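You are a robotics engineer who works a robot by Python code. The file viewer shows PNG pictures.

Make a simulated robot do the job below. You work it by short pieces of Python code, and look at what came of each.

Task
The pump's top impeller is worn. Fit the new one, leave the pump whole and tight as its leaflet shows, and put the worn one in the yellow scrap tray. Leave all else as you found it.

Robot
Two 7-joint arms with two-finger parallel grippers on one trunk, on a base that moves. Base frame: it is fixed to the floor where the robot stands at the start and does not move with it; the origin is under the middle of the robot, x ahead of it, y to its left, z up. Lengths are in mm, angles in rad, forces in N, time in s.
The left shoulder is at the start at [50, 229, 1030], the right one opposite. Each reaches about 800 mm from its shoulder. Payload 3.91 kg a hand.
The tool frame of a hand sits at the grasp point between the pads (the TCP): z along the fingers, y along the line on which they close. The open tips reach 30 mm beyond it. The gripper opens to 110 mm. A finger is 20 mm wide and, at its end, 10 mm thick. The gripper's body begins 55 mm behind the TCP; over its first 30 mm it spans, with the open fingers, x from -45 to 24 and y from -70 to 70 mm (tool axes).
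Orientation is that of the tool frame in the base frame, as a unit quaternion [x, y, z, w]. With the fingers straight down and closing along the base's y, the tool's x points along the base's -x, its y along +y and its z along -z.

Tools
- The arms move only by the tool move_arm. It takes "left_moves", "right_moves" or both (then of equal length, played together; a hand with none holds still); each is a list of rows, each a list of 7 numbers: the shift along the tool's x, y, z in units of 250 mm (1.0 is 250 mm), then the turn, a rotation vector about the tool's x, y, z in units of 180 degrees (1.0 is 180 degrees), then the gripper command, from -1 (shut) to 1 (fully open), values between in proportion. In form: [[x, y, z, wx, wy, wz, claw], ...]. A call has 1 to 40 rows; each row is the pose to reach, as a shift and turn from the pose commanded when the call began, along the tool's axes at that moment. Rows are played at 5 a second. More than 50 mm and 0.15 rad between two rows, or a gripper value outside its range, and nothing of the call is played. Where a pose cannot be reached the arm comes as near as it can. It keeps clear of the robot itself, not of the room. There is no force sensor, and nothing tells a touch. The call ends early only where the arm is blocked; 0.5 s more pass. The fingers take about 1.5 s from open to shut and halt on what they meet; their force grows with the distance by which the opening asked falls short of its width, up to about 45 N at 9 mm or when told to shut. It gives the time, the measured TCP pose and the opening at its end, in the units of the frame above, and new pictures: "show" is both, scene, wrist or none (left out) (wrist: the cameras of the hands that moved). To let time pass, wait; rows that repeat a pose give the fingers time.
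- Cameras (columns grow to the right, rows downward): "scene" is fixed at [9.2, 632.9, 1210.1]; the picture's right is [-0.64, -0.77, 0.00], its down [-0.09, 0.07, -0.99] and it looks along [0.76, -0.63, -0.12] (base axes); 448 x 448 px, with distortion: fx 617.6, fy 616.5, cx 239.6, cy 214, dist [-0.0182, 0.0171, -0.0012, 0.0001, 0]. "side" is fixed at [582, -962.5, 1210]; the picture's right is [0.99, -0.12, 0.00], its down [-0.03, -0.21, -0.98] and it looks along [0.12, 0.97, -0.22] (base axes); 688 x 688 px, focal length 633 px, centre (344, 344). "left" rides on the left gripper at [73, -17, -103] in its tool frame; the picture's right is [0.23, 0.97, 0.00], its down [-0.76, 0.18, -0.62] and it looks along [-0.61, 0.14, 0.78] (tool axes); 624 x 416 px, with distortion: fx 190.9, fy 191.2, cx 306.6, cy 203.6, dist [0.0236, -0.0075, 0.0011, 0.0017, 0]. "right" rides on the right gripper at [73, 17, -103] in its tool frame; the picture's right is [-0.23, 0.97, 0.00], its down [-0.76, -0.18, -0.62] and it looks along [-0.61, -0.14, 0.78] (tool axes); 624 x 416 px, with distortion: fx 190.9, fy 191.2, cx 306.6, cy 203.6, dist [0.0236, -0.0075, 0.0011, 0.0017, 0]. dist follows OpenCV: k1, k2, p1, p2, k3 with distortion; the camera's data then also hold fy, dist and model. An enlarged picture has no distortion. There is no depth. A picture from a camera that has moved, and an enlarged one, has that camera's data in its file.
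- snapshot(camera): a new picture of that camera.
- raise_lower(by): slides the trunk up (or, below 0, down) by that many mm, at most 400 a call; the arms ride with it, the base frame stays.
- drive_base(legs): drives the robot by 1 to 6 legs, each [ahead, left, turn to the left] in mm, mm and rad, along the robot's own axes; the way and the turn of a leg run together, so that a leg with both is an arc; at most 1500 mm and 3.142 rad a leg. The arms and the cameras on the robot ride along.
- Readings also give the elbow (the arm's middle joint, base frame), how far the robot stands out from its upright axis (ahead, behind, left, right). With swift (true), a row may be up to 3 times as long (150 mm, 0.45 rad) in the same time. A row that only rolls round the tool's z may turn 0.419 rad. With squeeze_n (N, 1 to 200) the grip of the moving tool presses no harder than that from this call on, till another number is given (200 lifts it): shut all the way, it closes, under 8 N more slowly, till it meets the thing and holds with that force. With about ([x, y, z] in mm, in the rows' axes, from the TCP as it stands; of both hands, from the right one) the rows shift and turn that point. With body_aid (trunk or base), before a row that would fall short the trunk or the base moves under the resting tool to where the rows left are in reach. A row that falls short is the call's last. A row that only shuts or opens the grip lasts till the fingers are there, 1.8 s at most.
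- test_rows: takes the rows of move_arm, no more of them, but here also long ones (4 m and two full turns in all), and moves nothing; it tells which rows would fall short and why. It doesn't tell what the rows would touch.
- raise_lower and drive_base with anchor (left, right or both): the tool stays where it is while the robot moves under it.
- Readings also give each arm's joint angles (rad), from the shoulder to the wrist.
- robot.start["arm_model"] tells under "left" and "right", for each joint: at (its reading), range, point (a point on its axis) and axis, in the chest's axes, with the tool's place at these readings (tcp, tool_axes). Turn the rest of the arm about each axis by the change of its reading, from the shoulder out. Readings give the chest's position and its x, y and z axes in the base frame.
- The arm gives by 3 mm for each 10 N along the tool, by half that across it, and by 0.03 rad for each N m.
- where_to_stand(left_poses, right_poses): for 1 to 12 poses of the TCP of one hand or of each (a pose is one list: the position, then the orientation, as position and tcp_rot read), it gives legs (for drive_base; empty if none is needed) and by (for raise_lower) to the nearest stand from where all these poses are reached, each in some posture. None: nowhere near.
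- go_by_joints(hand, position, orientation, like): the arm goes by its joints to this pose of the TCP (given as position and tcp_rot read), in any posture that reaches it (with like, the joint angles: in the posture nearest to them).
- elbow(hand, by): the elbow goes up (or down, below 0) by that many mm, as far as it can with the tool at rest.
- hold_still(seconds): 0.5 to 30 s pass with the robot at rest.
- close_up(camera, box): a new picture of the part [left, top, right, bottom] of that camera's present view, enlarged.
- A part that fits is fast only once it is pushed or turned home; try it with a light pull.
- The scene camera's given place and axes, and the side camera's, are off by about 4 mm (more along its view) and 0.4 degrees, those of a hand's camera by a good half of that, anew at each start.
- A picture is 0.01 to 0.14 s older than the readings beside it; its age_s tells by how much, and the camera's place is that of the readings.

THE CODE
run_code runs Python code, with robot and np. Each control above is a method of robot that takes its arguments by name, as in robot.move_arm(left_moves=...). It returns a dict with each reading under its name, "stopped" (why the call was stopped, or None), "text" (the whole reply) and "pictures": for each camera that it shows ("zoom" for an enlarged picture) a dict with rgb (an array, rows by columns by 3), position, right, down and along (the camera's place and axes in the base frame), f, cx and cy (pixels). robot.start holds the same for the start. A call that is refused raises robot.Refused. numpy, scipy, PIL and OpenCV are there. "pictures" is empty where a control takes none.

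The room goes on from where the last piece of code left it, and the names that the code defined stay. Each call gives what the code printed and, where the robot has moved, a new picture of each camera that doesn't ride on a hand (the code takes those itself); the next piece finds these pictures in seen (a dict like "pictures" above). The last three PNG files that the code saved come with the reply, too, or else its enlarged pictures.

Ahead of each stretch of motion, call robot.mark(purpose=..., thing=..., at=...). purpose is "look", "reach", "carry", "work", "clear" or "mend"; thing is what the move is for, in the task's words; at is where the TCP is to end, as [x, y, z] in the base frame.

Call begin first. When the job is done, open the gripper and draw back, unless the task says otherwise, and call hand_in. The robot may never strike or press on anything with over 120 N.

Request:
begin()

```text
The code runs in /workdir/runs/start0.
clock: 0.0
left_position: [503.4, 279.2, 1199.3]
left_tcp_rot: [0.0, 1.0, 0.0, 0.001]
left_grip_width: 110.0
left_joint angles: [2.464, 0.396, -2.211, 0.764, -0.855, 2.011, -2.88]
left_elbow: [240.6, 335.8, 1251.9]
right_position: [331.9, -117.3, 1134.2]
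right_tcp_rot: [0.0, 1.0, 0.0, 0.0]
right_grip_width: 109.8
right_joint angles: [2.157, 0.559, -1.288, 1.744, -0.916, 2.011, -1.73]
right_elbow: [274.4, -378.5, 1187.9]
trunk travel left (down, up): [-250.0, 253.0]
robot x, y, heading: [-3.3, 0.3, 0.001]
stands out: [548.0, 295.0, 402.0, 443.0]
chest position: [0.3, 0.6, 1030.5]
chest axes: [[1.0, 0.0, 0.0], [0.0, 1.0, 0.0], [0.0, 0.0, 1.0]]
at 0 s; pictures: scene, side
```

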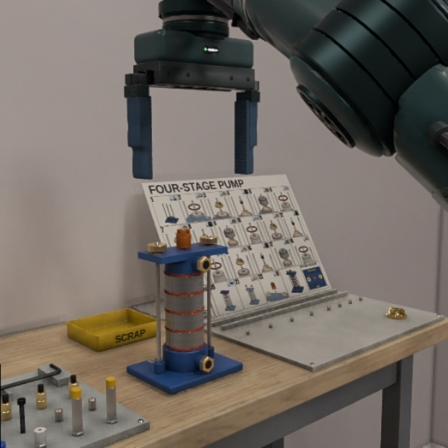

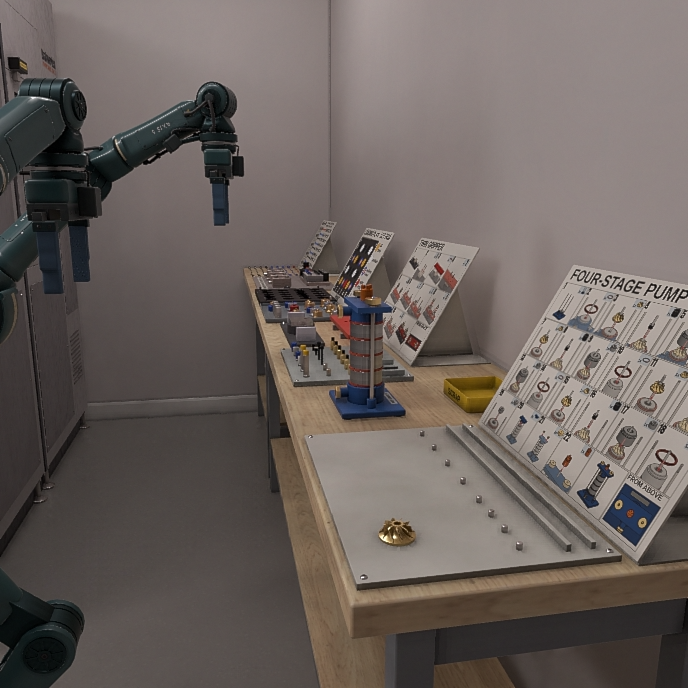

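```python
import numpy as np, cv2
from PIL import Image
print(robot.start.keys())
print({k:(v if k!='pictures' else None) for k,v in robot.start.items()})
for k,v in robot.start['pictures'].items(): print(k,{a:b for a,b in v.items() if a!='rgb'})
def cu(cam,box,name=None):
    r=robot.close_up(camera=cam,box=box)
    p=r['pictures']['zoom']
    if name: Image.fromarray(p['rgb']).save(name)
    return p
p=cu('side',[470,250,688,570],'a.png'); print({a:b for a,b in p.items() if a!='rgb'}, p['rgb'].shape)
p=cu('scene',[135,165,345,335],'b.png'); print(p['rgb'].shape)
p=cu('scene',[105,215,265,405],'c.png')
```

```text
dict_keys(['stopped', 'text', 'clock', 'left_position', 'left_tcp_rot', 'left_grip_width', 'left_joint angles', 'left_elbow', 'right_position', 'right_tcp_rot', 'right_grip_width', 'right_joint angles', 'right_elbow', 'trunk travel left (down, up)', 'robot x, y, heading', 'stands out', 'chest position', 'chest axes', 'pictures', 'arm_model'])
{'stopped': None, 'text': 'clock: 0.0\nleft_position: [503.4, 279.2, 1199.3]\nleft_tcp_rot: [0.0, 1.0, 0.0, 0.001]\nleft_grip_width: 110.0\nleft_joint angles: [2.464, 0.396, -2.211, 0.764, -0.855, 2.011, -2.88]\nleft_elbow: [240.6, 335.8, 1251.9]\nright_position: [331.9, -117.3, 1134.2]\nright_tcp_rot: [0.0, 1.0, 0.0, 0.0]\nright_grip_width: 109.8\nright_joint angles: [2.157, 0.559, -1.288, 1.744, -0.916, 2.011, -1.73]\nright_elbow: [274.4, -378.5, 1187.9]\ntrunk travel left (down, up): [-250.0, 253.0]\nrobot x, y, heading: [-3.3, 0.3, 0.001]\nstands out: [548.0, 295.0, 402.0, 443.0]\nchest position: [0.3, 0.6, 1030.5]\nchest axes: [[1.0, 0.0, 0.0], [0.0, 1.0, 0.0], [0.0, 0.0, 1.0]]', 'clock': 0.0, 'left_position': [503.4, 279.2, 1199.3], 'left_tcp_rot': [0.0, 1.0, 0.0, 0.001], 'left_grip_width': 110.0, 'left_joint angles':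 [2.464, 0.396, -2.211, 0.764, -0.855, 2.011, -2.88], 'left_elbow': [240.6, 335.8, 1251.9], 'right_position': [331.9, -117.3, 1134.2], 'right_tcp_rot': [0.0, 1.0, 0.0, 0.0], 'right_grip_width': 109.8, 'right_joint angles': [2.157, 0.559, -1.288, 1.744, -0.916, 2.011, -1.73], 'right_elbow': [274.4, -378.5, 1187.9], 'trunk travel left (down, up)': [-250.0, 253.0], 'robot x, y, heading': [-3.3, 0.3, 0.001], 'stands out': [548.0, 295.0, 402.0, 443.0], 'chest position': [0.3, 0.6, 1030.5], 'chest axes': [[1.0, 0.0, 0.0], [0.0, 1.0, 0.0], [0.0, 0.0, 1.0]], 'pictures': None, 'arm_model': {'left': {'at': [2.46458, 0.39567, -2.21133, 0.76515, -0.85504, 2.00992, -2.87962], 'range': [[-1.15192, 2.96706], [-0.40143, 2.56563], [-2.56563, 2.56563], [0.03491, 2.51327], [-2.86234, 2.86234], [-2.00713, 2.00713], [-3.00197, 3.00197]], 'point': [[50.0, 164.6, 0.0], [50.0, 229.0, 0.0], [103.8, 264.9, 66.9], [242.4, 333.7, 220.3], [324.8, 327.2, 273.1], [503.0, 279.4, 360.1], [503.1, 279.5, 305.1]], 'axis': [[0.0, -1.0, 0.0], [-0.7794, 0.0, 0.6265], [-0.5781, -0.3855, -0.7192], [0.4806, 0.5514, -0.6819], [-0.8737, 0.2343, -0.4263], [0.2586, 0.966, 0.0011], [-0.0015, -0.0007, 1.0]], 'slides': [False, False, False, False, False, False, False], 'tcp': [503.3, 279.6, 170.1], 'tool_axes': [[-1.0, -0.0005, -0.0015], [-0.0005, 1.0, 0.0007], [0.0015, 0.0007, -1.0]]}, 'right': {'at': [2.1574, 0.55885, -1.28858, 1.74341, -0.91647, 2.00992, -1.73032], 'range': [[-1.15192, 2.96706], [-0.40143, 2.56563], [-2.56563, 2.56563], [0.03491, 2.51327], [-2.86234, 2.86234], [-2.00713, 2.00713], [-3.00197, 3.00197]], 'point': [[50.0, -164.6, 0.0], [50.0, -229.0, 0.0], [115.7, -278.3, 43.7], [274.3, -377.1, 155.8], [303.0, -299.0, 207.6], [332.5, -116.7, 294.5], [332.5, -116.7, 239.5]], 'axis': [[0.0, -1.0, 0.0], [0.5536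, 0.0, -0.8328], [0.7061, -0.5302, 0.4694], [-0.6546, -0.2361, 0.7181], [0.1447, 0.8933, 0.4255], [-0.9872, 0.1597, 0.0002], [-0.0001, 0.0004, -1.0]], 'slides': [False, False, False, False, False, False, False], 'tcp': [332.5, -116.6, 104.5], 'tool_axes': [[-1.0, 0.0008, 0.0001], [0.0008, 1.0, 0.0004], [-0.0001, 0.0004, -1.0]]}}}
scene {'position': array([   9.2,  632.9, 1210.1]), 'right': array([-0.6392, -0.7691,  0.    ]), 'down': array([-0.0902,  0.075 , -0.9931]), 'along': array([ 0.7637, -0.6348, -0.1173]), 'f': 617.6, 'cx': 239.6, 'cy': 214.0, 'fy': 616.5, 'dist': array([-0.0182,  0.0171, -0.0012,  0.0001,  0.    ]), 'model': 'radial', 'age_s': 0.072}
right {'position': array([ 260. , -100.7, 1238.6]), 'right': array([2.280e-01, 9.737e-01, 9.000e-04]), 'down': array([ 0.7604, -0.1787,  0.6243]), 'along': array([ 0.608 , -0.1417, -0.7812]), 'f': 190.9, 'cx': 306.6, 'cy': 203.6, 'fy': 191.2, 'dist': array([ 0.0236, -0.0075,  0.0011,  0.0017,  0.    ]), 'model': 'radial', 'age_s': 0.081}
left {'position': array([ 430.2,  262.8, 1302.8]), 'right': array([-0.2278,  0.9737,  0.002 ]), 'down': array([0.7612, 0.1768, 0.624 ]), 'along': array([ 0.6072,  0.1436, -0.7814]), 'f': 190.9, 'cx': 306.6, 'cy': 203.6, 'fy': 191.2, 'dist': array([ 0.0236, -0.0075,  0.0011,  0.0017,  0.    ]), 'model': 'radial', 'age_s': 0.092}
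side {'position': array([ 582. , -962.5, 1210. ]), 'right': array([ 0.9925, -0.1223,  0.    ]), 'down': array([-0.0263, -0.2135, -0.9766]), 'along': array([ 0.1195,  0.9693, -0.2151]), 'f': 632.9, 'cx': 344.0, 'cy': 344.0, 'age_s': 0.087}
{'position': array([ 582. , -962.5, 1210. ]), 'right': array([ 0.9925, -0.1223,  0.    ]), 'down': array([-0.0263, -0.2135, -0.9766]), 'along': array([ 0.1195,  0.9693, -0.2151]), 'f': 1360.7, 'cx': -51.6, 'cy': 202.1, 'age_s': 0.087} (688, 688, 3)
(448, 448, 3)
at 0 s; pictures: a.png, b.png, c.png
```

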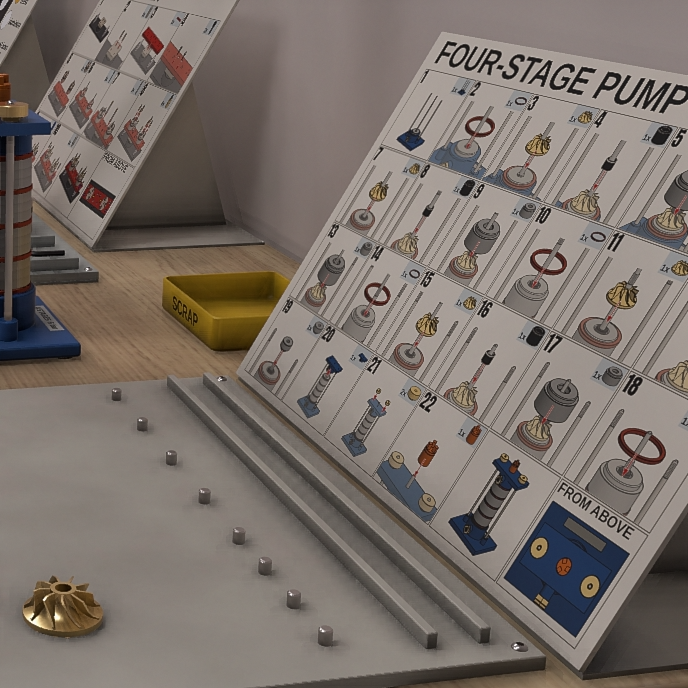

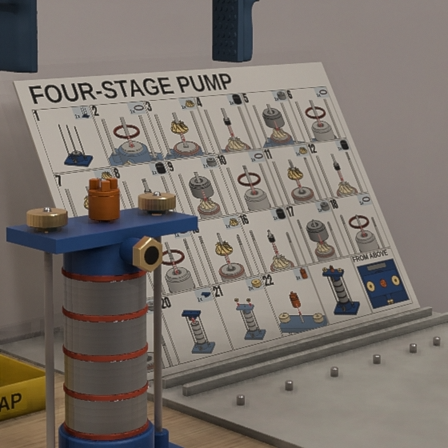

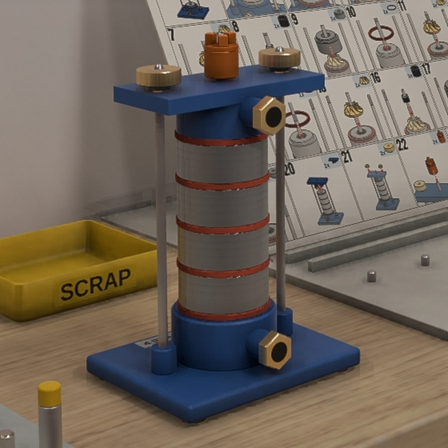

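```python
p=cu('side',[490,375,605,490],'a.png')
p=cu('side',[573,395,688,510],'b.png')
p=cu('side',[560,440,675,555],'c.png')
```

```text
at 0 s; pictures: a.png, b.png, c.png
```

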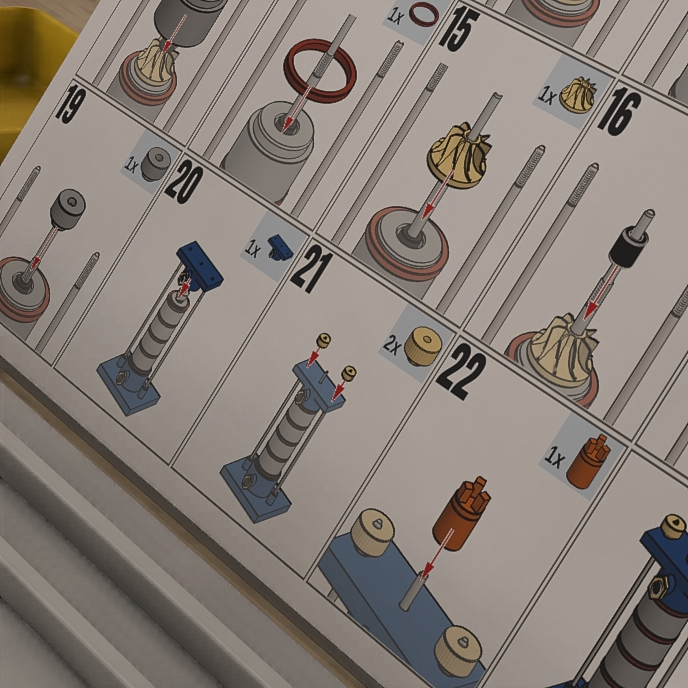

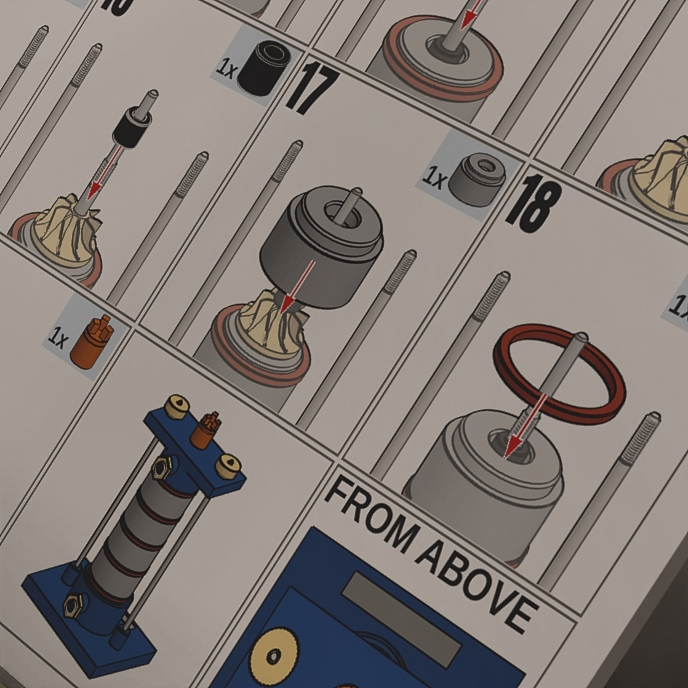

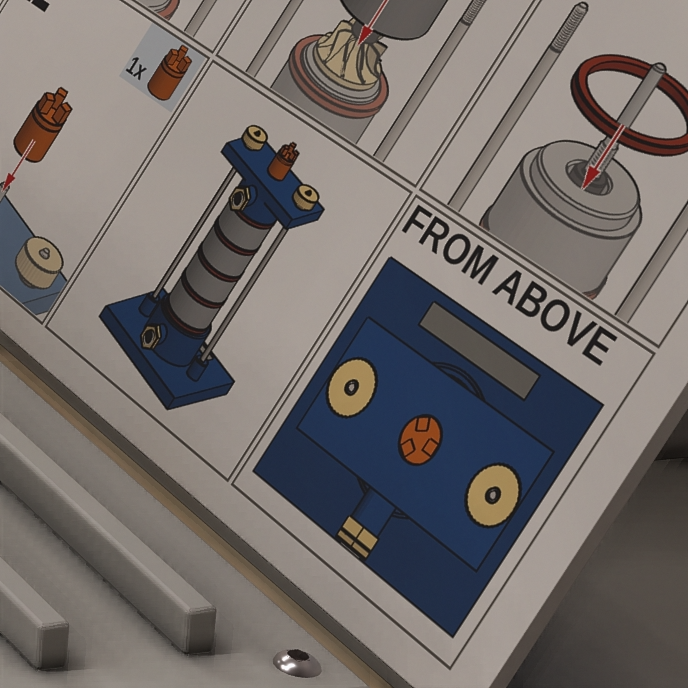

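```python
p=cu('side',[530,270,645,385],'a.png')
p=cu('side',[573,290,688,405],'b.png')
p=cu('side',[310,275,425,425],'c.png')
```

```text
at 0 s; pictures: a.png, b.png, c.png
```

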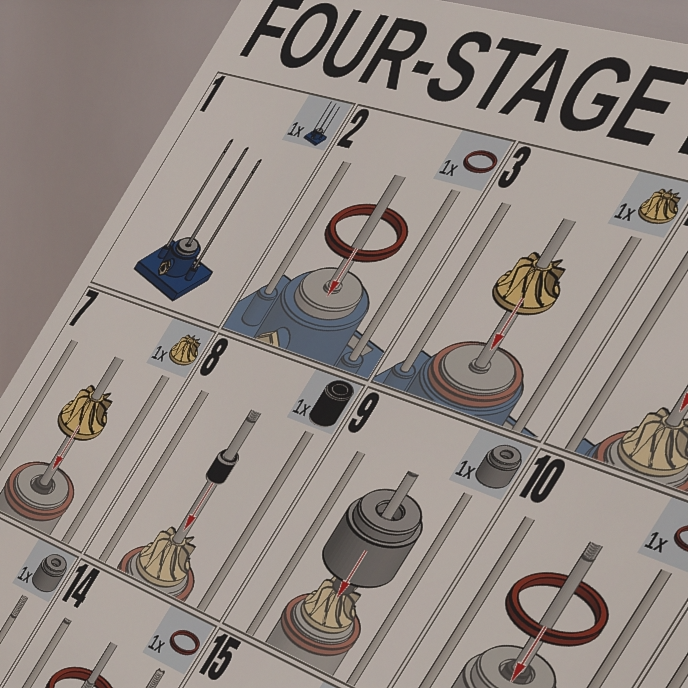

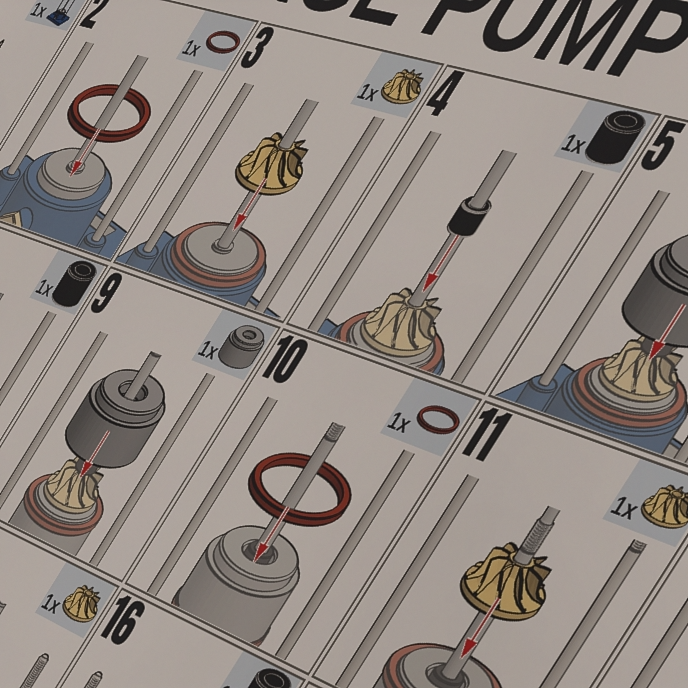

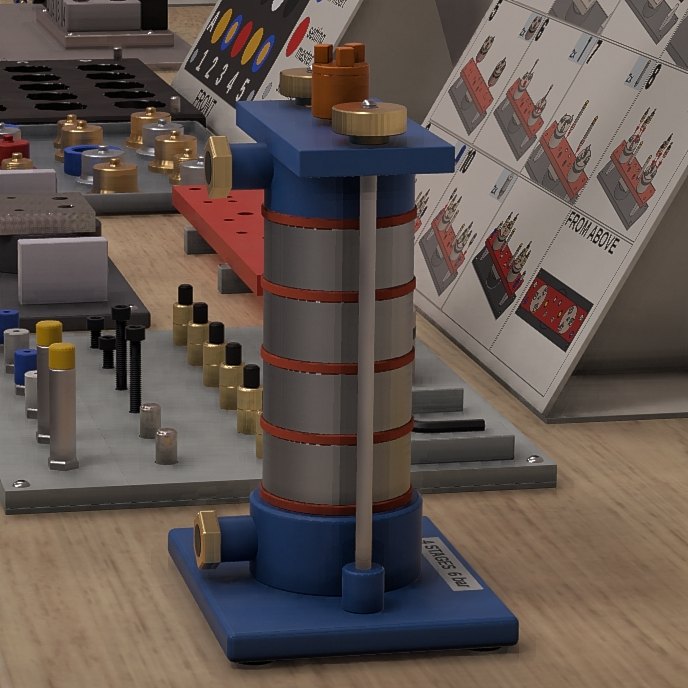

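```python
for c in ['left','right']:
    r=robot.snapshot(camera=c)
    Image.fromarray(r['pictures'][c]['rgb']).resize((1248,832),Image.LANCZOS).save(c+'.png')
p=cu('side',[495,395,565,465],'a.png')
```

```text
at 0 s; pictures: left.png, right.png, a.png
```

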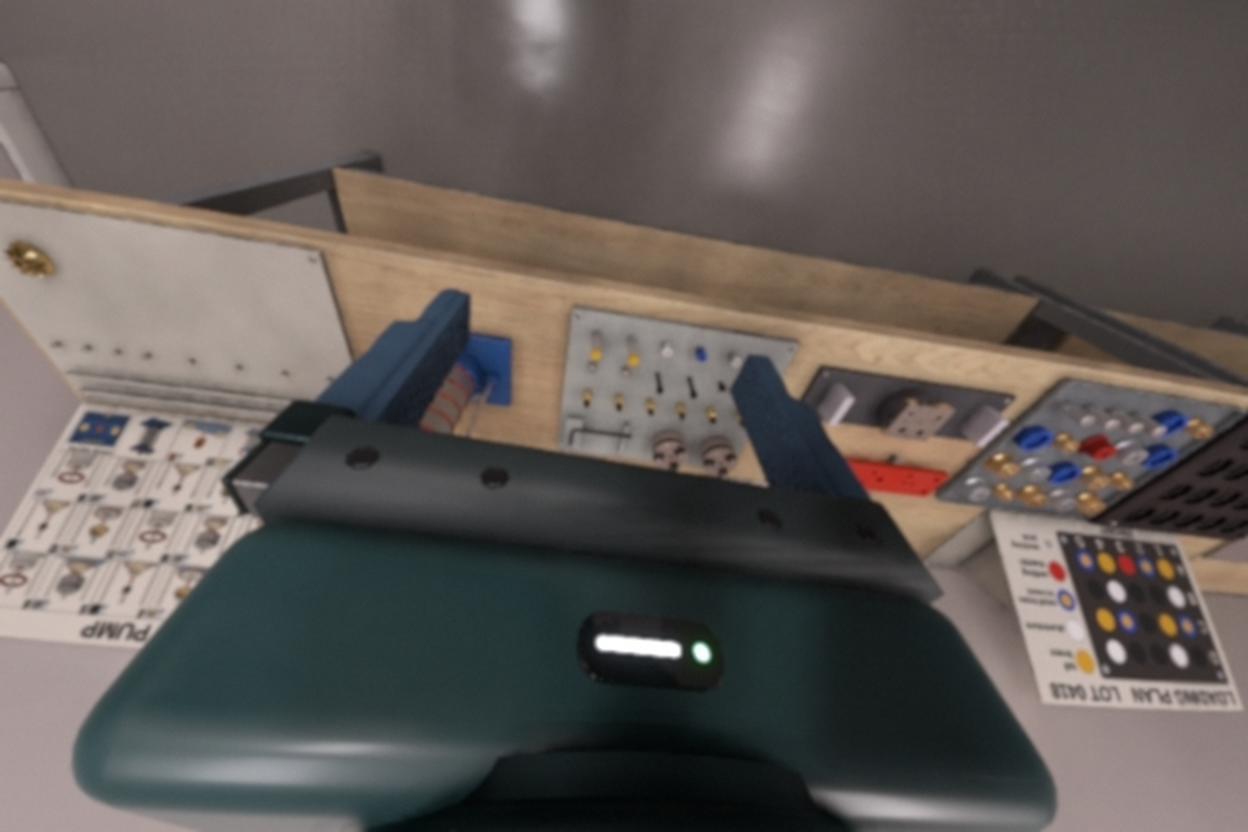

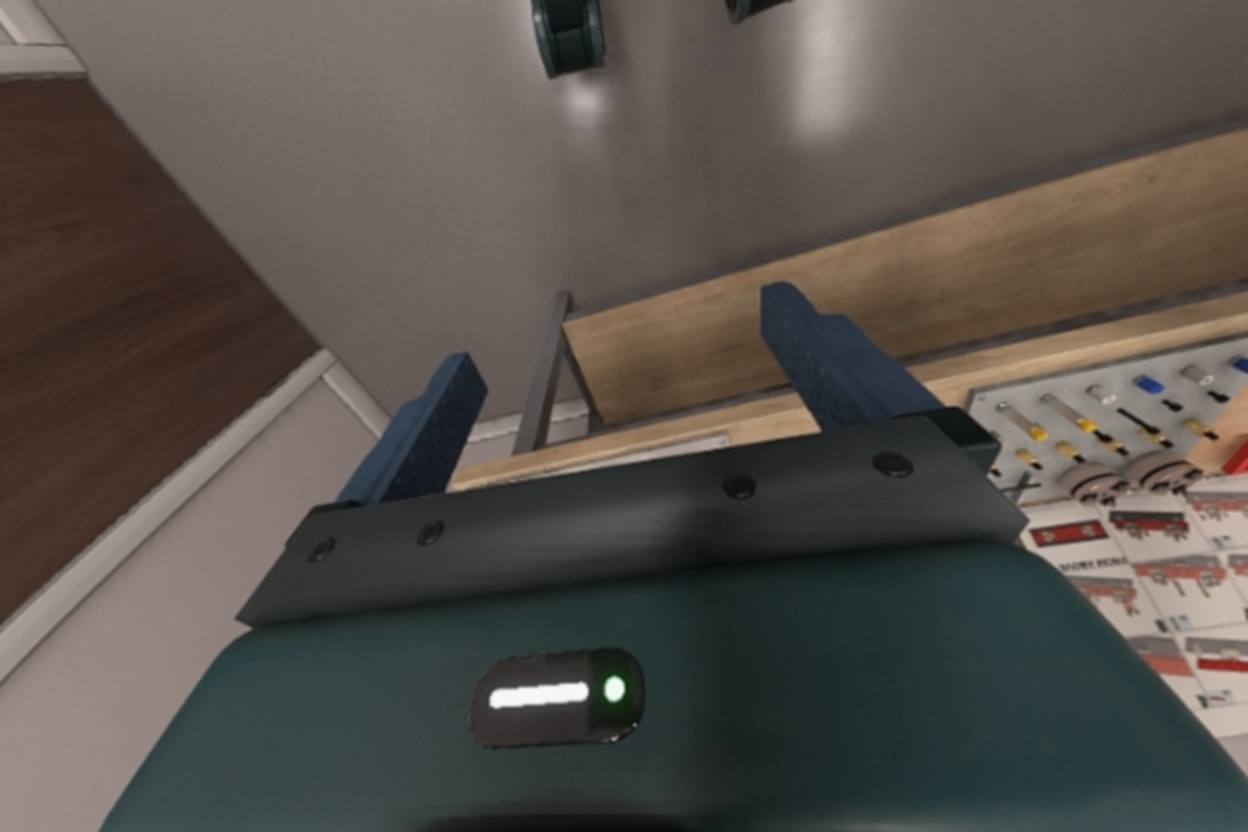

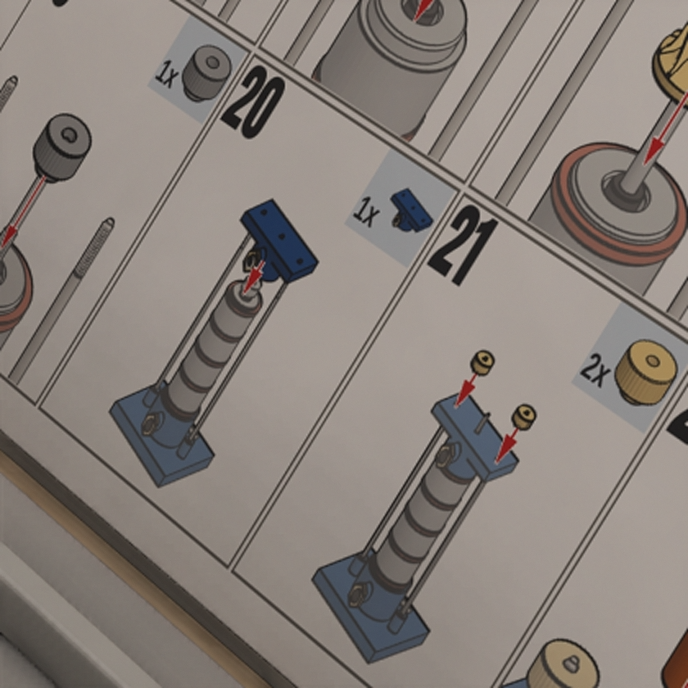

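```python
from scipy.spatial.transform import Rotation as Rot
from scipy.optimize import least_squares
from PIL import ImageDraw
P={}
def cu(cam,box,name=None,grid=False):
    r=robot.close_up(camera=cam,box=[float(b) for b in box])
    p=r['pictures']['zoom']; p['cam']=cam
    if name:
        P[name]=p
        Image.fromarray(p['rgb']).save(name+'.png')
    return p
def ray(p,u,v):
    fy=p.get('fy',p['f'])
    if 'dist' in p and p.get('dist') is not None:
        K=np.array([[p['f'],0,p['cx']],[0,fy,p['cy']],[0,0,1]])
        x,y=cv2.undistortPoints(np.array([[[u,v]]],float),K,np.array(p['dist']))[0,0]
    else:
        x=(u-p['cx'])/p['f']; y=(v-p['cy'])/fy
    d=x*np.array(p['right'])+y*np.array(p['down'])+np.array(p['along'])
    return np.array(p['position'],float),d/np.linalg.norm(d)
def proj(p,X):
    X=np.atleast_2d(np.array(X,float))-p['position']
    c=np.stack([X@p['right'],X@p['down'],X@p['along']],1)
    x=c[:,0]/c[:,2]; y=c[:,1]/c[:,2]
    if p.get('dist') is not None:
        k1,k2,p1,p2,k3=p['dist']; r2=x*x+y*y
        s=1+k1*r2+k2*r2*r2+k3*r2**3
        x,y=x*s+2*p1*x*y+p2*(r2+2*x*x), y*s+p1*(r2+2*y*y)+2*p2*x*y
    return np.stack([x*p['f']+p['cx'],y*p.get('fy',p['f'])+p['cy']],1).squeeze()
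def tri(*obs):
    A=np.zeros((3,3));b=np.zeros(3);rs=[]
    for p,u,v in obs:
        o,d=ray(p,u,v);M=np.eye(3)-np.outer(d,d);A+=M;b+=M@o;rs.append((o,M))
    X=np.linalg.solve(A,b)
    return X.round(1),[round(float(np.linalg.norm(M@(X-o))),1) for o,M in rs]
def onz(p,u,v,z):
    o,d=ray(p,u,v);return (o+d*(z-o[2])/d[2]).round(1)
cu('side',[335,275,405,345],'s1')
cu('scene',[132,205,232,305],'c1')
cu('scene',[120,315,250,405],'c2')
```

```text
at 0 s; pictures: s1.png, c1.png, c2.png
```

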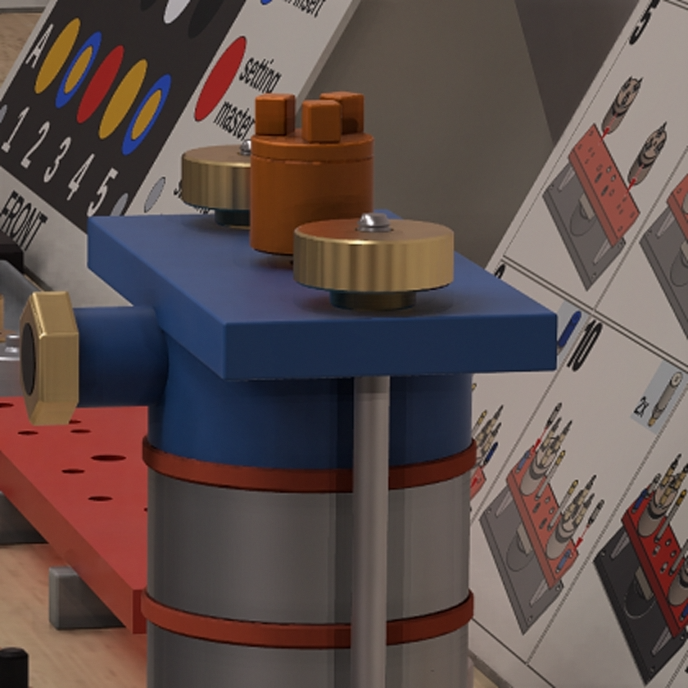

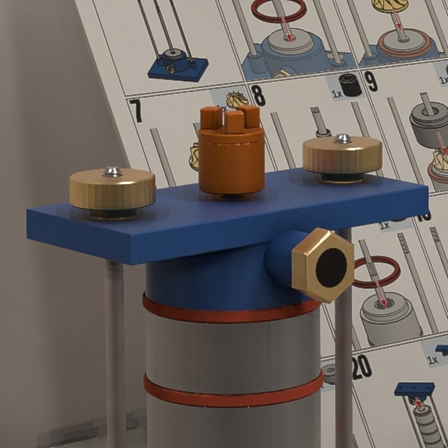

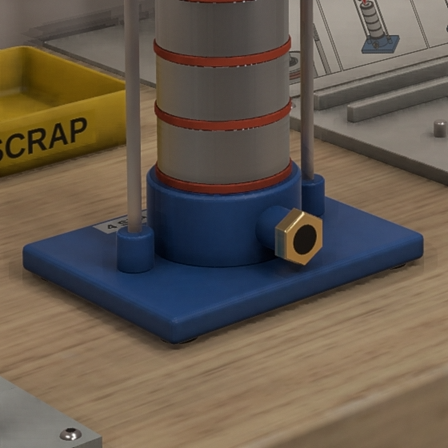

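```python
s1,c1,c2=P['s1'],P['c1'],P['c2']
print('rodR',tri((s1,374,214),(c1,342,135)))
print('rodL',tri((s1,247,141),(c1,112,167)))
print('cov FL',tri((s1,88,217),(c1,131,235)))
print('cov FR',tri((s1,224,323),(c1,428,185)))
print('cov FR bot',tri((s1,224,379),(c1,428,209)))
print('coup',tri((s1,311,138),(c1,231,131)))
print('port',tri((s1,28,358),(c1,331,268)))
cu('side',[320,380,410,425],'s2')
cu('side',[400,420,560,570],'s3')
cu('scene',[240,270,448,380],'c3')
```

```text
rodR (array([ 759. ,   70.8, 1063.4]), [3.5, 3.5])
rodL (array([ 751.6,  167.9, 1063.3]), [3.5, 3.5])
cov FL (array([ 723.4,  179.1, 1047.5]), [2.9, 2.9])
cov FR (array([ 731.3,   55. , 1047.8]), [3.6, 3.6])
cov FR bot (array([ 731.5,   54.6, 1038.9]), [4.1, 4.1])
coup (array([ 755.7,  119.2, 1069.9]), [3.3, 3.3])
port (array([ 705.1,  115.8, 1031.7]), [2.9, 2.9])
at 0 s; pictures: s2.png, s3.png, c3.png
```

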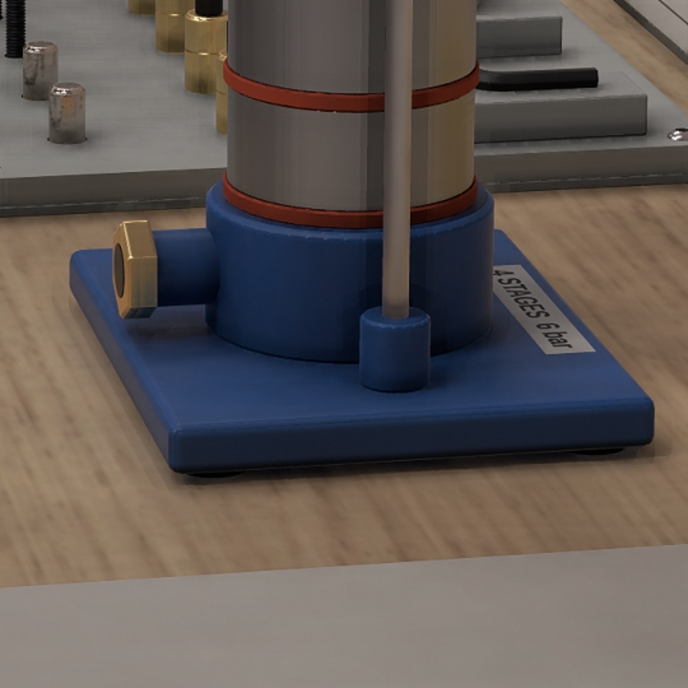

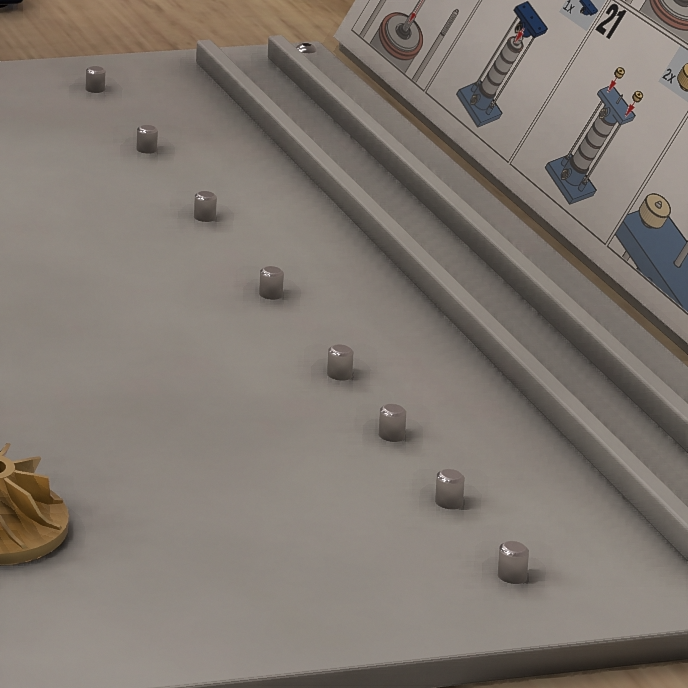

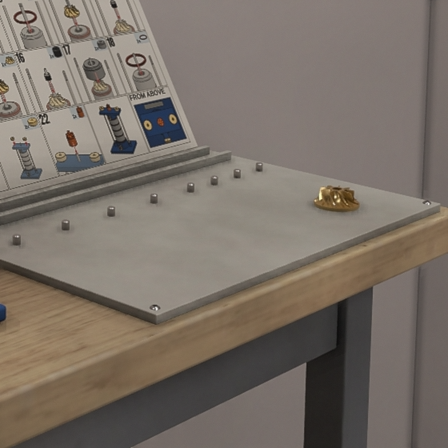

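```python
s2,s3,c3=P['s2'],P['s3'],P['c3']
ps=[(95,70),(147,129),(205,196),(271,271),(340,351),(392,410),(450,476),(513,549)]
pc=[(17,236),(66,221),(111,207.5),(154,195),(191,184),(214,177),(237,170),(259,164)]
for a,b in zip(ps,pc): print(tri((s3,*a),(c3,*b)))
print('base FL top',tri((s2,72,252),(c2,176,319)))
print('base FR top',tri((s2,174,431),(c2,423,236)))
cu('side',[370,505,425,560],'s4')
cu('scene',[375,295,420,330],'c4')
cu('side',[435,360,515,425],'s5')
```

```text
(array([816.4, -59.7, 871.8]), [3.6, 3.6])
(array([ 820. , -118.2,  872.3]), [3.9, 3.9])
(array([ 823.6, -175.9,  872.3]), [4.1, 4.1])
(array([ 826.9, -234.2,  872.6]), [4.0, 4.0])
(array([ 829.9, -287.8,  872.8]), [4.2, 4.2])
(array([ 832.2, -323.2,  873. ]), [4.3, 4.3])
(array([ 834.3, -359.6,  873.3]), [4.3, 4.3])
(array([ 836.2, -395.4,  873.2]), [4.2, 4.2])
base FL top (array([696.9, 182.7, 869.1]), [2.9, 2.9])
base FR top (array([705.8,  45.6, 868.5]), [3.0, 3.0])
at 0 s; pictures: s4.png, c4.png, s5.png
```

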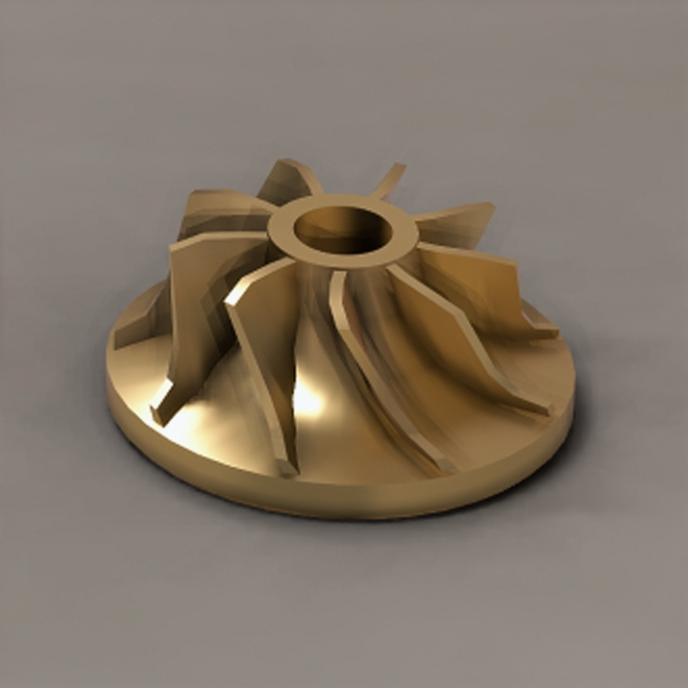

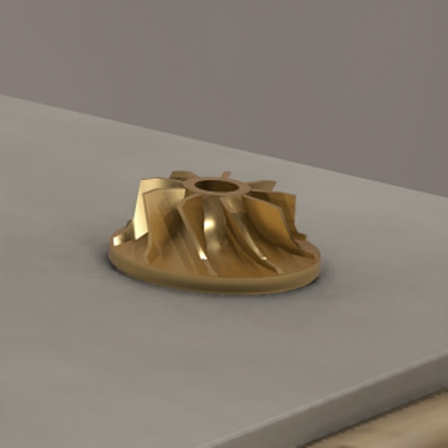

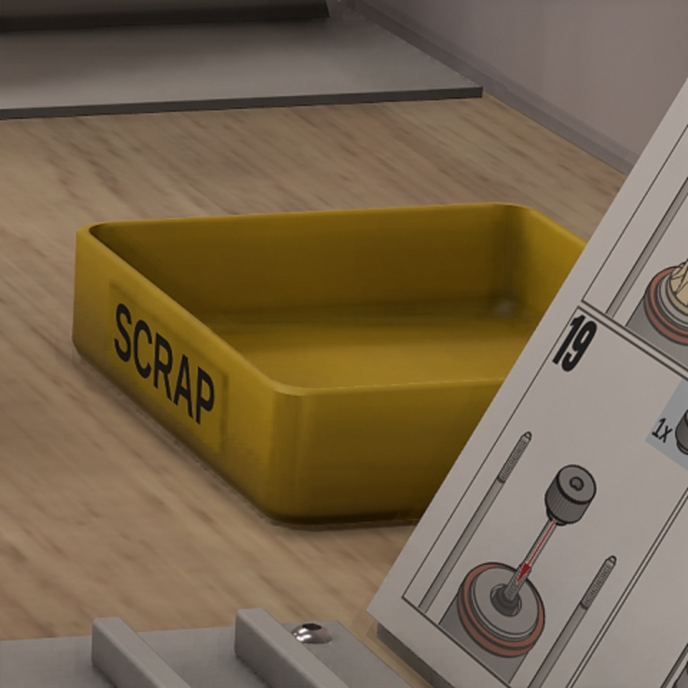

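```python
cu('scene',[115,55,275,195],'c5')
cu('side',[185,150,265,235],'s6')
cu('scene',[55,290,175,370],'c6')
```

```text
at 0 s; pictures: c5.png, s6.png, c6.png
```

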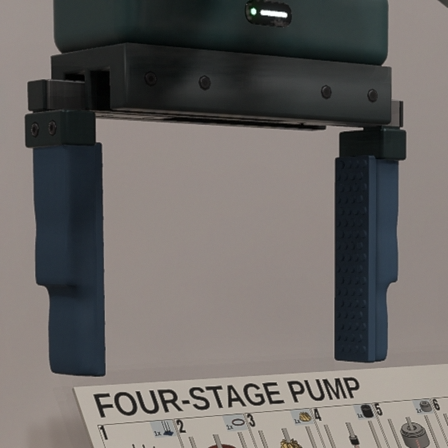

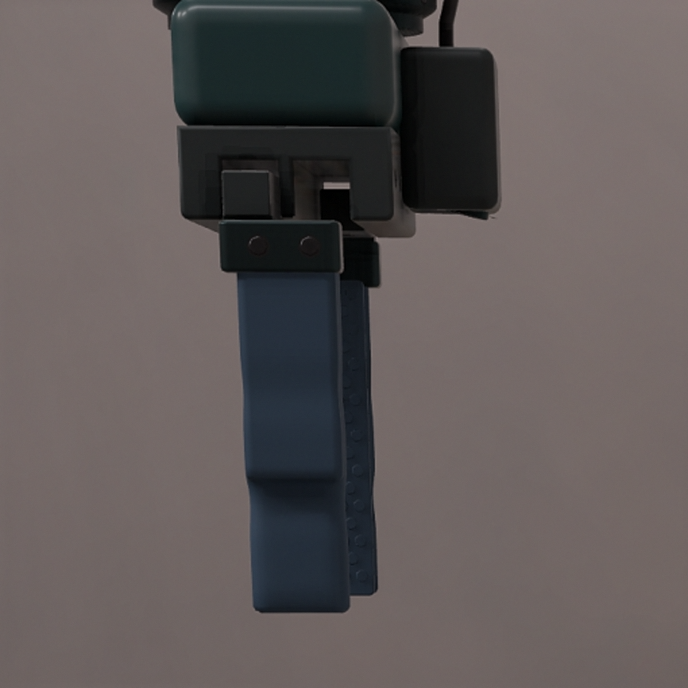

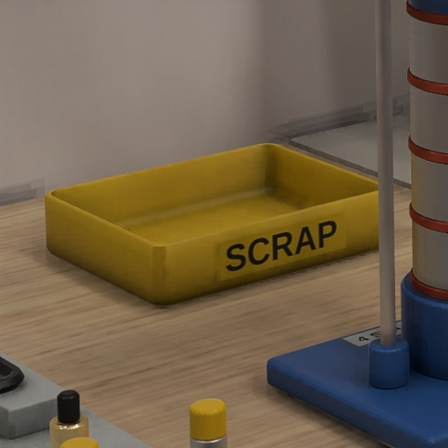

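```python
def overlay(p,pts,name,scale=1,col=(0,255,0),lines=None):
    im=Image.fromarray(p['rgb'])
    if scale!=1: im=im.resize((int(im.width*scale),int(im.height*scale)),Image.LANCZOS)
    d=ImageDraw.Draw(im)
    if len(pts):
        for u,v in np.atleast_2d(proj(p,pts)):
            u=(u+.5)*scale-.5; v=(v+.5)*scale-.5
            d.line([u-4,v,u+4,v],fill=col); d.line([u,v-4,u,v+4],fill=col)
    for L in (lines or []):
        uv=(proj(p,L)+.5)*scale-.5
        d.line([tuple(a) for a in uv],fill=col)
    im.save(name+'.png')
def pose(r,h):
    return np.array(r[h+'_position'],float),Rot.from_quat(r[h+'_tcp_rot'])
def tips(r,h):
    p,R=pose(r,h); w=r[h+'_grip_width']/2
    return np.array([p+R.apply([sx*10,sy*(w+t),30]) for sy in(-1,1) for t in (0,10) for sx in (-1,1)])
r0=robot.hold_still(seconds=0.5) if False else robot.start
print(tips(r0,'left')); print(proj(P['c5'],tips(r0,'left'))); print(proj(P['s6'],tips(r0,'left')))
overlay(P['c5'],tips(r0,'left'),'o1',2); overlay(P['s6'],tips(r0,'left'),'o2')
cu('side',[20,210,110,300],'s7'); overlay(P['s7'],tips(r0,'right'),'o3');print(proj(P['s7'],tips(r0,'right')))
s4,c4=P['s4'],P['c4']
print('imp',tri((s4,343,229),(c4,216,186)))
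print('tray',tri((P['s5'],80,228),(P['c6'],158,245)),tri((P['s5'],515,205),(P['c6'],48,194)))
```

```text
[[ 513.45997994  224.2        1169.32005998]
 [ 493.46001994  224.2        1169.28006002]
 [ 513.45997994  214.2        1169.32005998]
 [ 493.46001994  214.2        1169.28006002]
 [ 513.45997994  334.2        1169.32005998]
 [ 493.46001994  334.2        1169.28006002]
 [ 513.45997994  344.2        1169.32005998]
 [ 493.46001994  344.2        1169.28006002]]
[[327.63214713 378.65941987]
 [361.96005335 381.40017117]
 [348.10723498 377.60104606]
 [382.5830566  380.28939502]
 [ 72.80002717 391.83189783]
 [104.47999341 395.26831188]
 [ 46.55447834 393.18855144]
 [ 77.87658161 396.70119899]]
[[358.3601     627.37840087]
 [267.85093145 627.94367096]
 [355.79069063 628.95334633]
 [264.50574046 629.52672153]
 [384.00918909 611.65653233]
 [301.23779004 612.1439496 ]
 [386.12688555 610.35846887]
 [303.99382464 610.83970653]]
[[344.80614709 648.28801469]
 [211.33649004 650.46025147]
 [325.15234202 657.19472741]
 [189.89036227 659.4235703 ]
 [531.68620256 563.59769851]
 [415.17173882 565.26816721]
 [546.45065629 556.90674237]
 [431.26900823 558.54038121]]
imp (array([ 715.9, -357.3,  881.4]), [3.2, 3.2])
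tray (array([919.1, 181. , 886. ]), [4.3, 4.3]) (array([1022. ,  186.5,  886.6]), [4.4, 4.4])
at 0 s; pictures: o2.png, s7.png, o3.png
```

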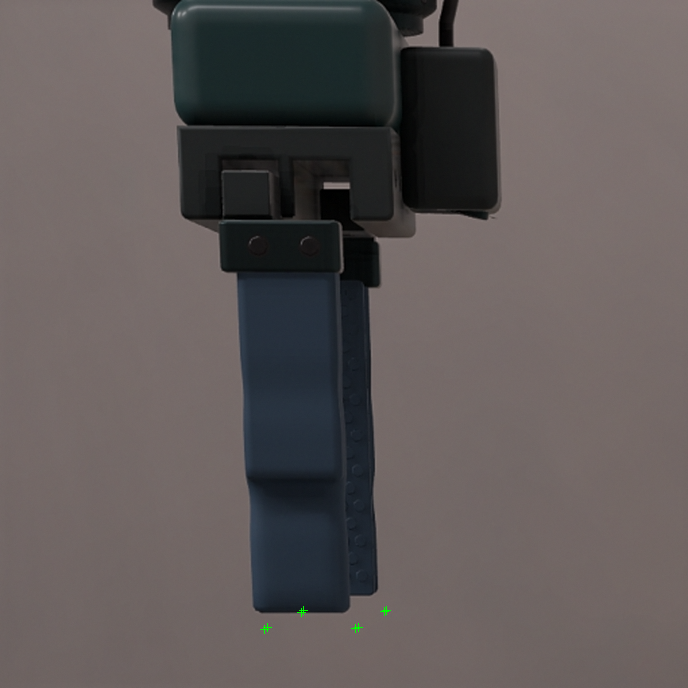

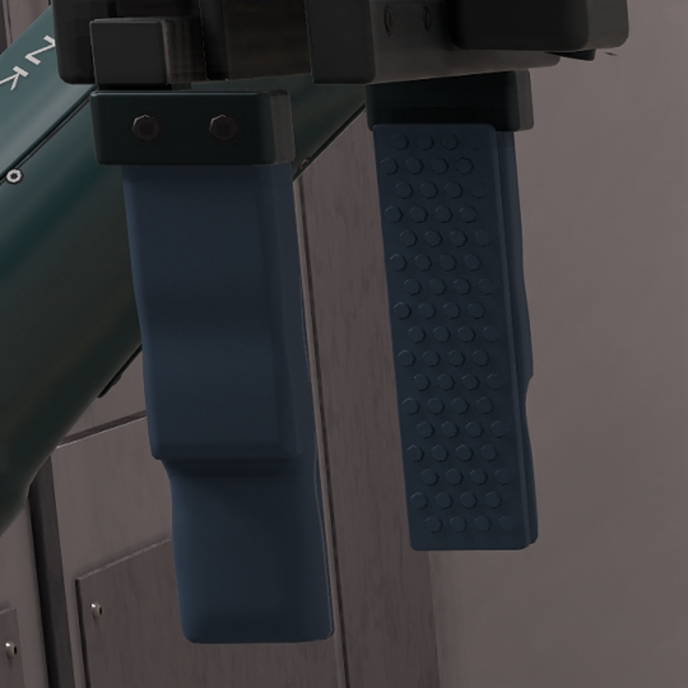

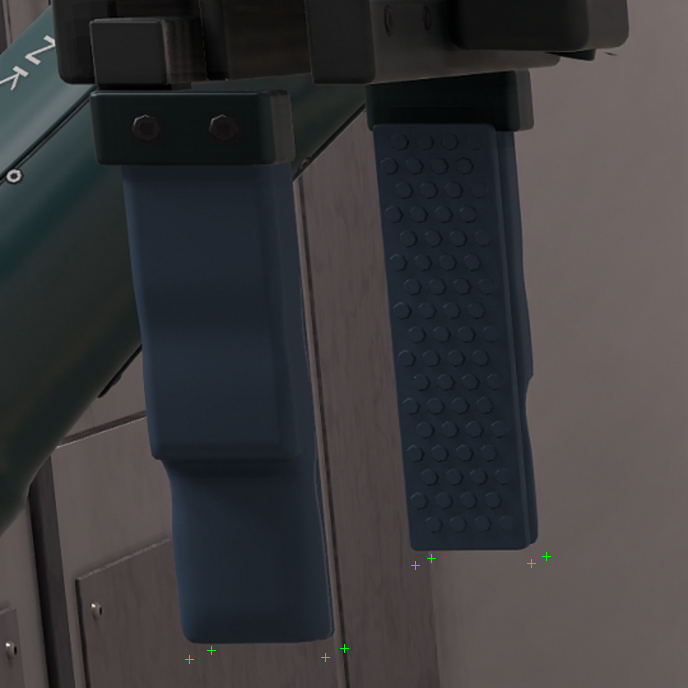

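View /workdir/runs/start0/o1.png

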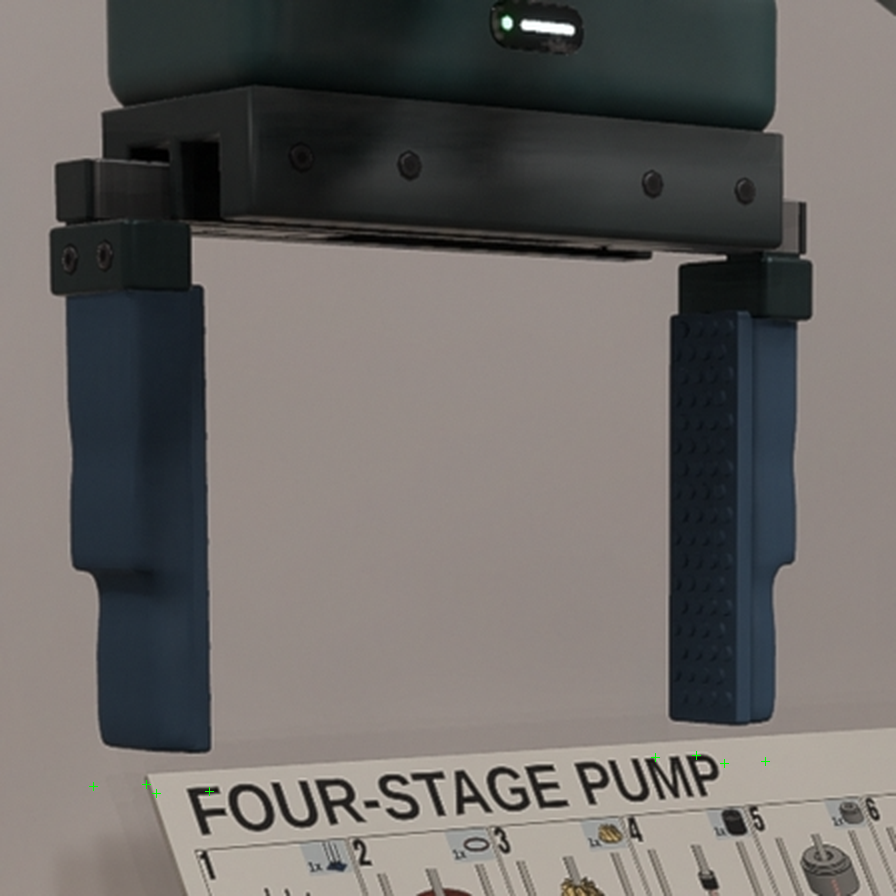

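```python
CAL={'side':np.zeros(6),'scene':np.zeros(6)}
def fix(p,cal=None):
    c=(cal or CAL).get(p['cam'])
    if c is None: return p
    q=dict(p); R=Rot.from_rotvec(c[3:])
    q['position']=np.array(p['position'])+c[:3]
    for k in('right','down','along'): q[k]=R.apply(np.array(p[k],float))
    return q
tl=tips(r0,'left'); tr=tips(r0,'right')
KN=[] # known: (pic, X, uv, sigma_mm)
def addshift(p,X,du,dv,s=0.6):
    KN.append((p,np.array(X),proj(p,X)+[du,dv],s))
addshift(P['s6'],tl.mean(0),-9.8,-16.8); addshift(P['s7'],tr.mean(0),-7.8,-15.1); addshift(P['c5'],tl.mean(0),3.9,-19.4)
TIE=[((s1,374,214),(c1,342,135)),((s1,247,141),(c1,112,167)),((s1,88,217),(c1,131,235)),((s1,224,323),(c1,428,185)),((s1,28,358),(c1,331,268)),
 ((s4,343,229),(c4,216,186)),((s2,72,252),(c2,176,319)),((s2,174,431),(c2,423,236)),((P['s5'],80,228),(P['c6'],158,245))]+[((s3,*a),(c3,*b)) for a,b in zip(ps,pc)]
def ba():
    def res(x):
        cal={'side':x[:6],'scene':x[6:]}; o=[]
        for c in cal.values(): o+=list(c[:3]/4)+list(c[3:]/0.006)
        for p,X,uv,s in KN:
            q=fix(p,cal); d=np.dot(X-q['position'],q['along'])
            o+=list((proj(q,X)-uv)*d/q['f']/s)
        for a,b in TIE:
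            o1,d1=ray(fix(a[0],cal),*a[1:]);o2,d2=ray(fix(b[0],cal),*b[1:]);n=np.cross(d1,d2);n/=np.linalg.norm(n)
            o.append(np.dot(o1-o2,n)/0.6)
        return np.array(o)
    s=least_squares(res,np.zeros(12),x_scale=[1,1,1,.001,.001,.001]*2)
    CAL['side']=s.x[:6];CAL['scene']=s.x[6:]
    print(np.round(s.x,4)); print(np.round(s.fun[12:],1))
ba()
def T(*obs): return tri(*[(fix(p),u,v) for p,u,v in obs])
for t in TIE: print(T(*t))
cu('scene',[130,165,345,335],'c7'); cu('side',[540,240,688,390],'s8')
```

```text
[-5.7880e-01 -1.2809e+00  1.3982e+00 -3.9000e-03 -2.8000e-03 -2.0000e-03
  2.1896e+00 -7.5990e-01 -1.9172e+00  2.6000e-03  8.4000e-03  1.5000e-03]
[ 0.2  0.4 -0.1 -0.3  0.1 -0.1 -0.3  0.9 -0.5  0.6 -0.5 -0.1  0.  -0.3
  0.7 -0.8 -0.4  0.3 -0.4  0.   0.3  0.5 -0. ]
(array([ 760.8,   72.6, 1057.2]), [0.1, 0.1])
(array([ 753.6,  169.2, 1057.2]), [0.3, 0.3])
(array([ 725.3,  180.5, 1041.4]), [0.2, 0.2])
(array([ 732.9,   57. , 1041.8]), [0.2, 0.2])
(array([ 706.7,  117.5, 1025.7]), [0.1, 0.1])
(array([ 717.1, -352.8,  874.1]), [0.0, 0.0])
(array([698.6, 184.4, 862.6]), [0.0, 0.0])
(array([707.2,  47.9, 861.9]), [0.1, 0.1])
(array([921.8, 182.6, 878.7]), [0.2, 0.2])
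(array([818.2, -57.2, 864.8]), [0.2, 0.2])
(array([ 821.9, -115.5,  865.1]), [0.1, 0.1])
(array([ 825.5, -173. ,  865.1]), [0.1, 0.1])
(array([ 828.9, -231.1,  865.3]), [0.1, 0.1])
(array([ 832. , -284.6,  865.3]), [0.0, 0.0])
(array([ 834.4, -319.9,  865.4]), [0.1, 0.1])
(array([ 836.6, -356.2,  865.6]), [0.1, 0.1])
(array([ 838.7, -392. ,  865.3]), [0.0, 0.0])
at 0 s; pictures: c7.png, s8.png
```

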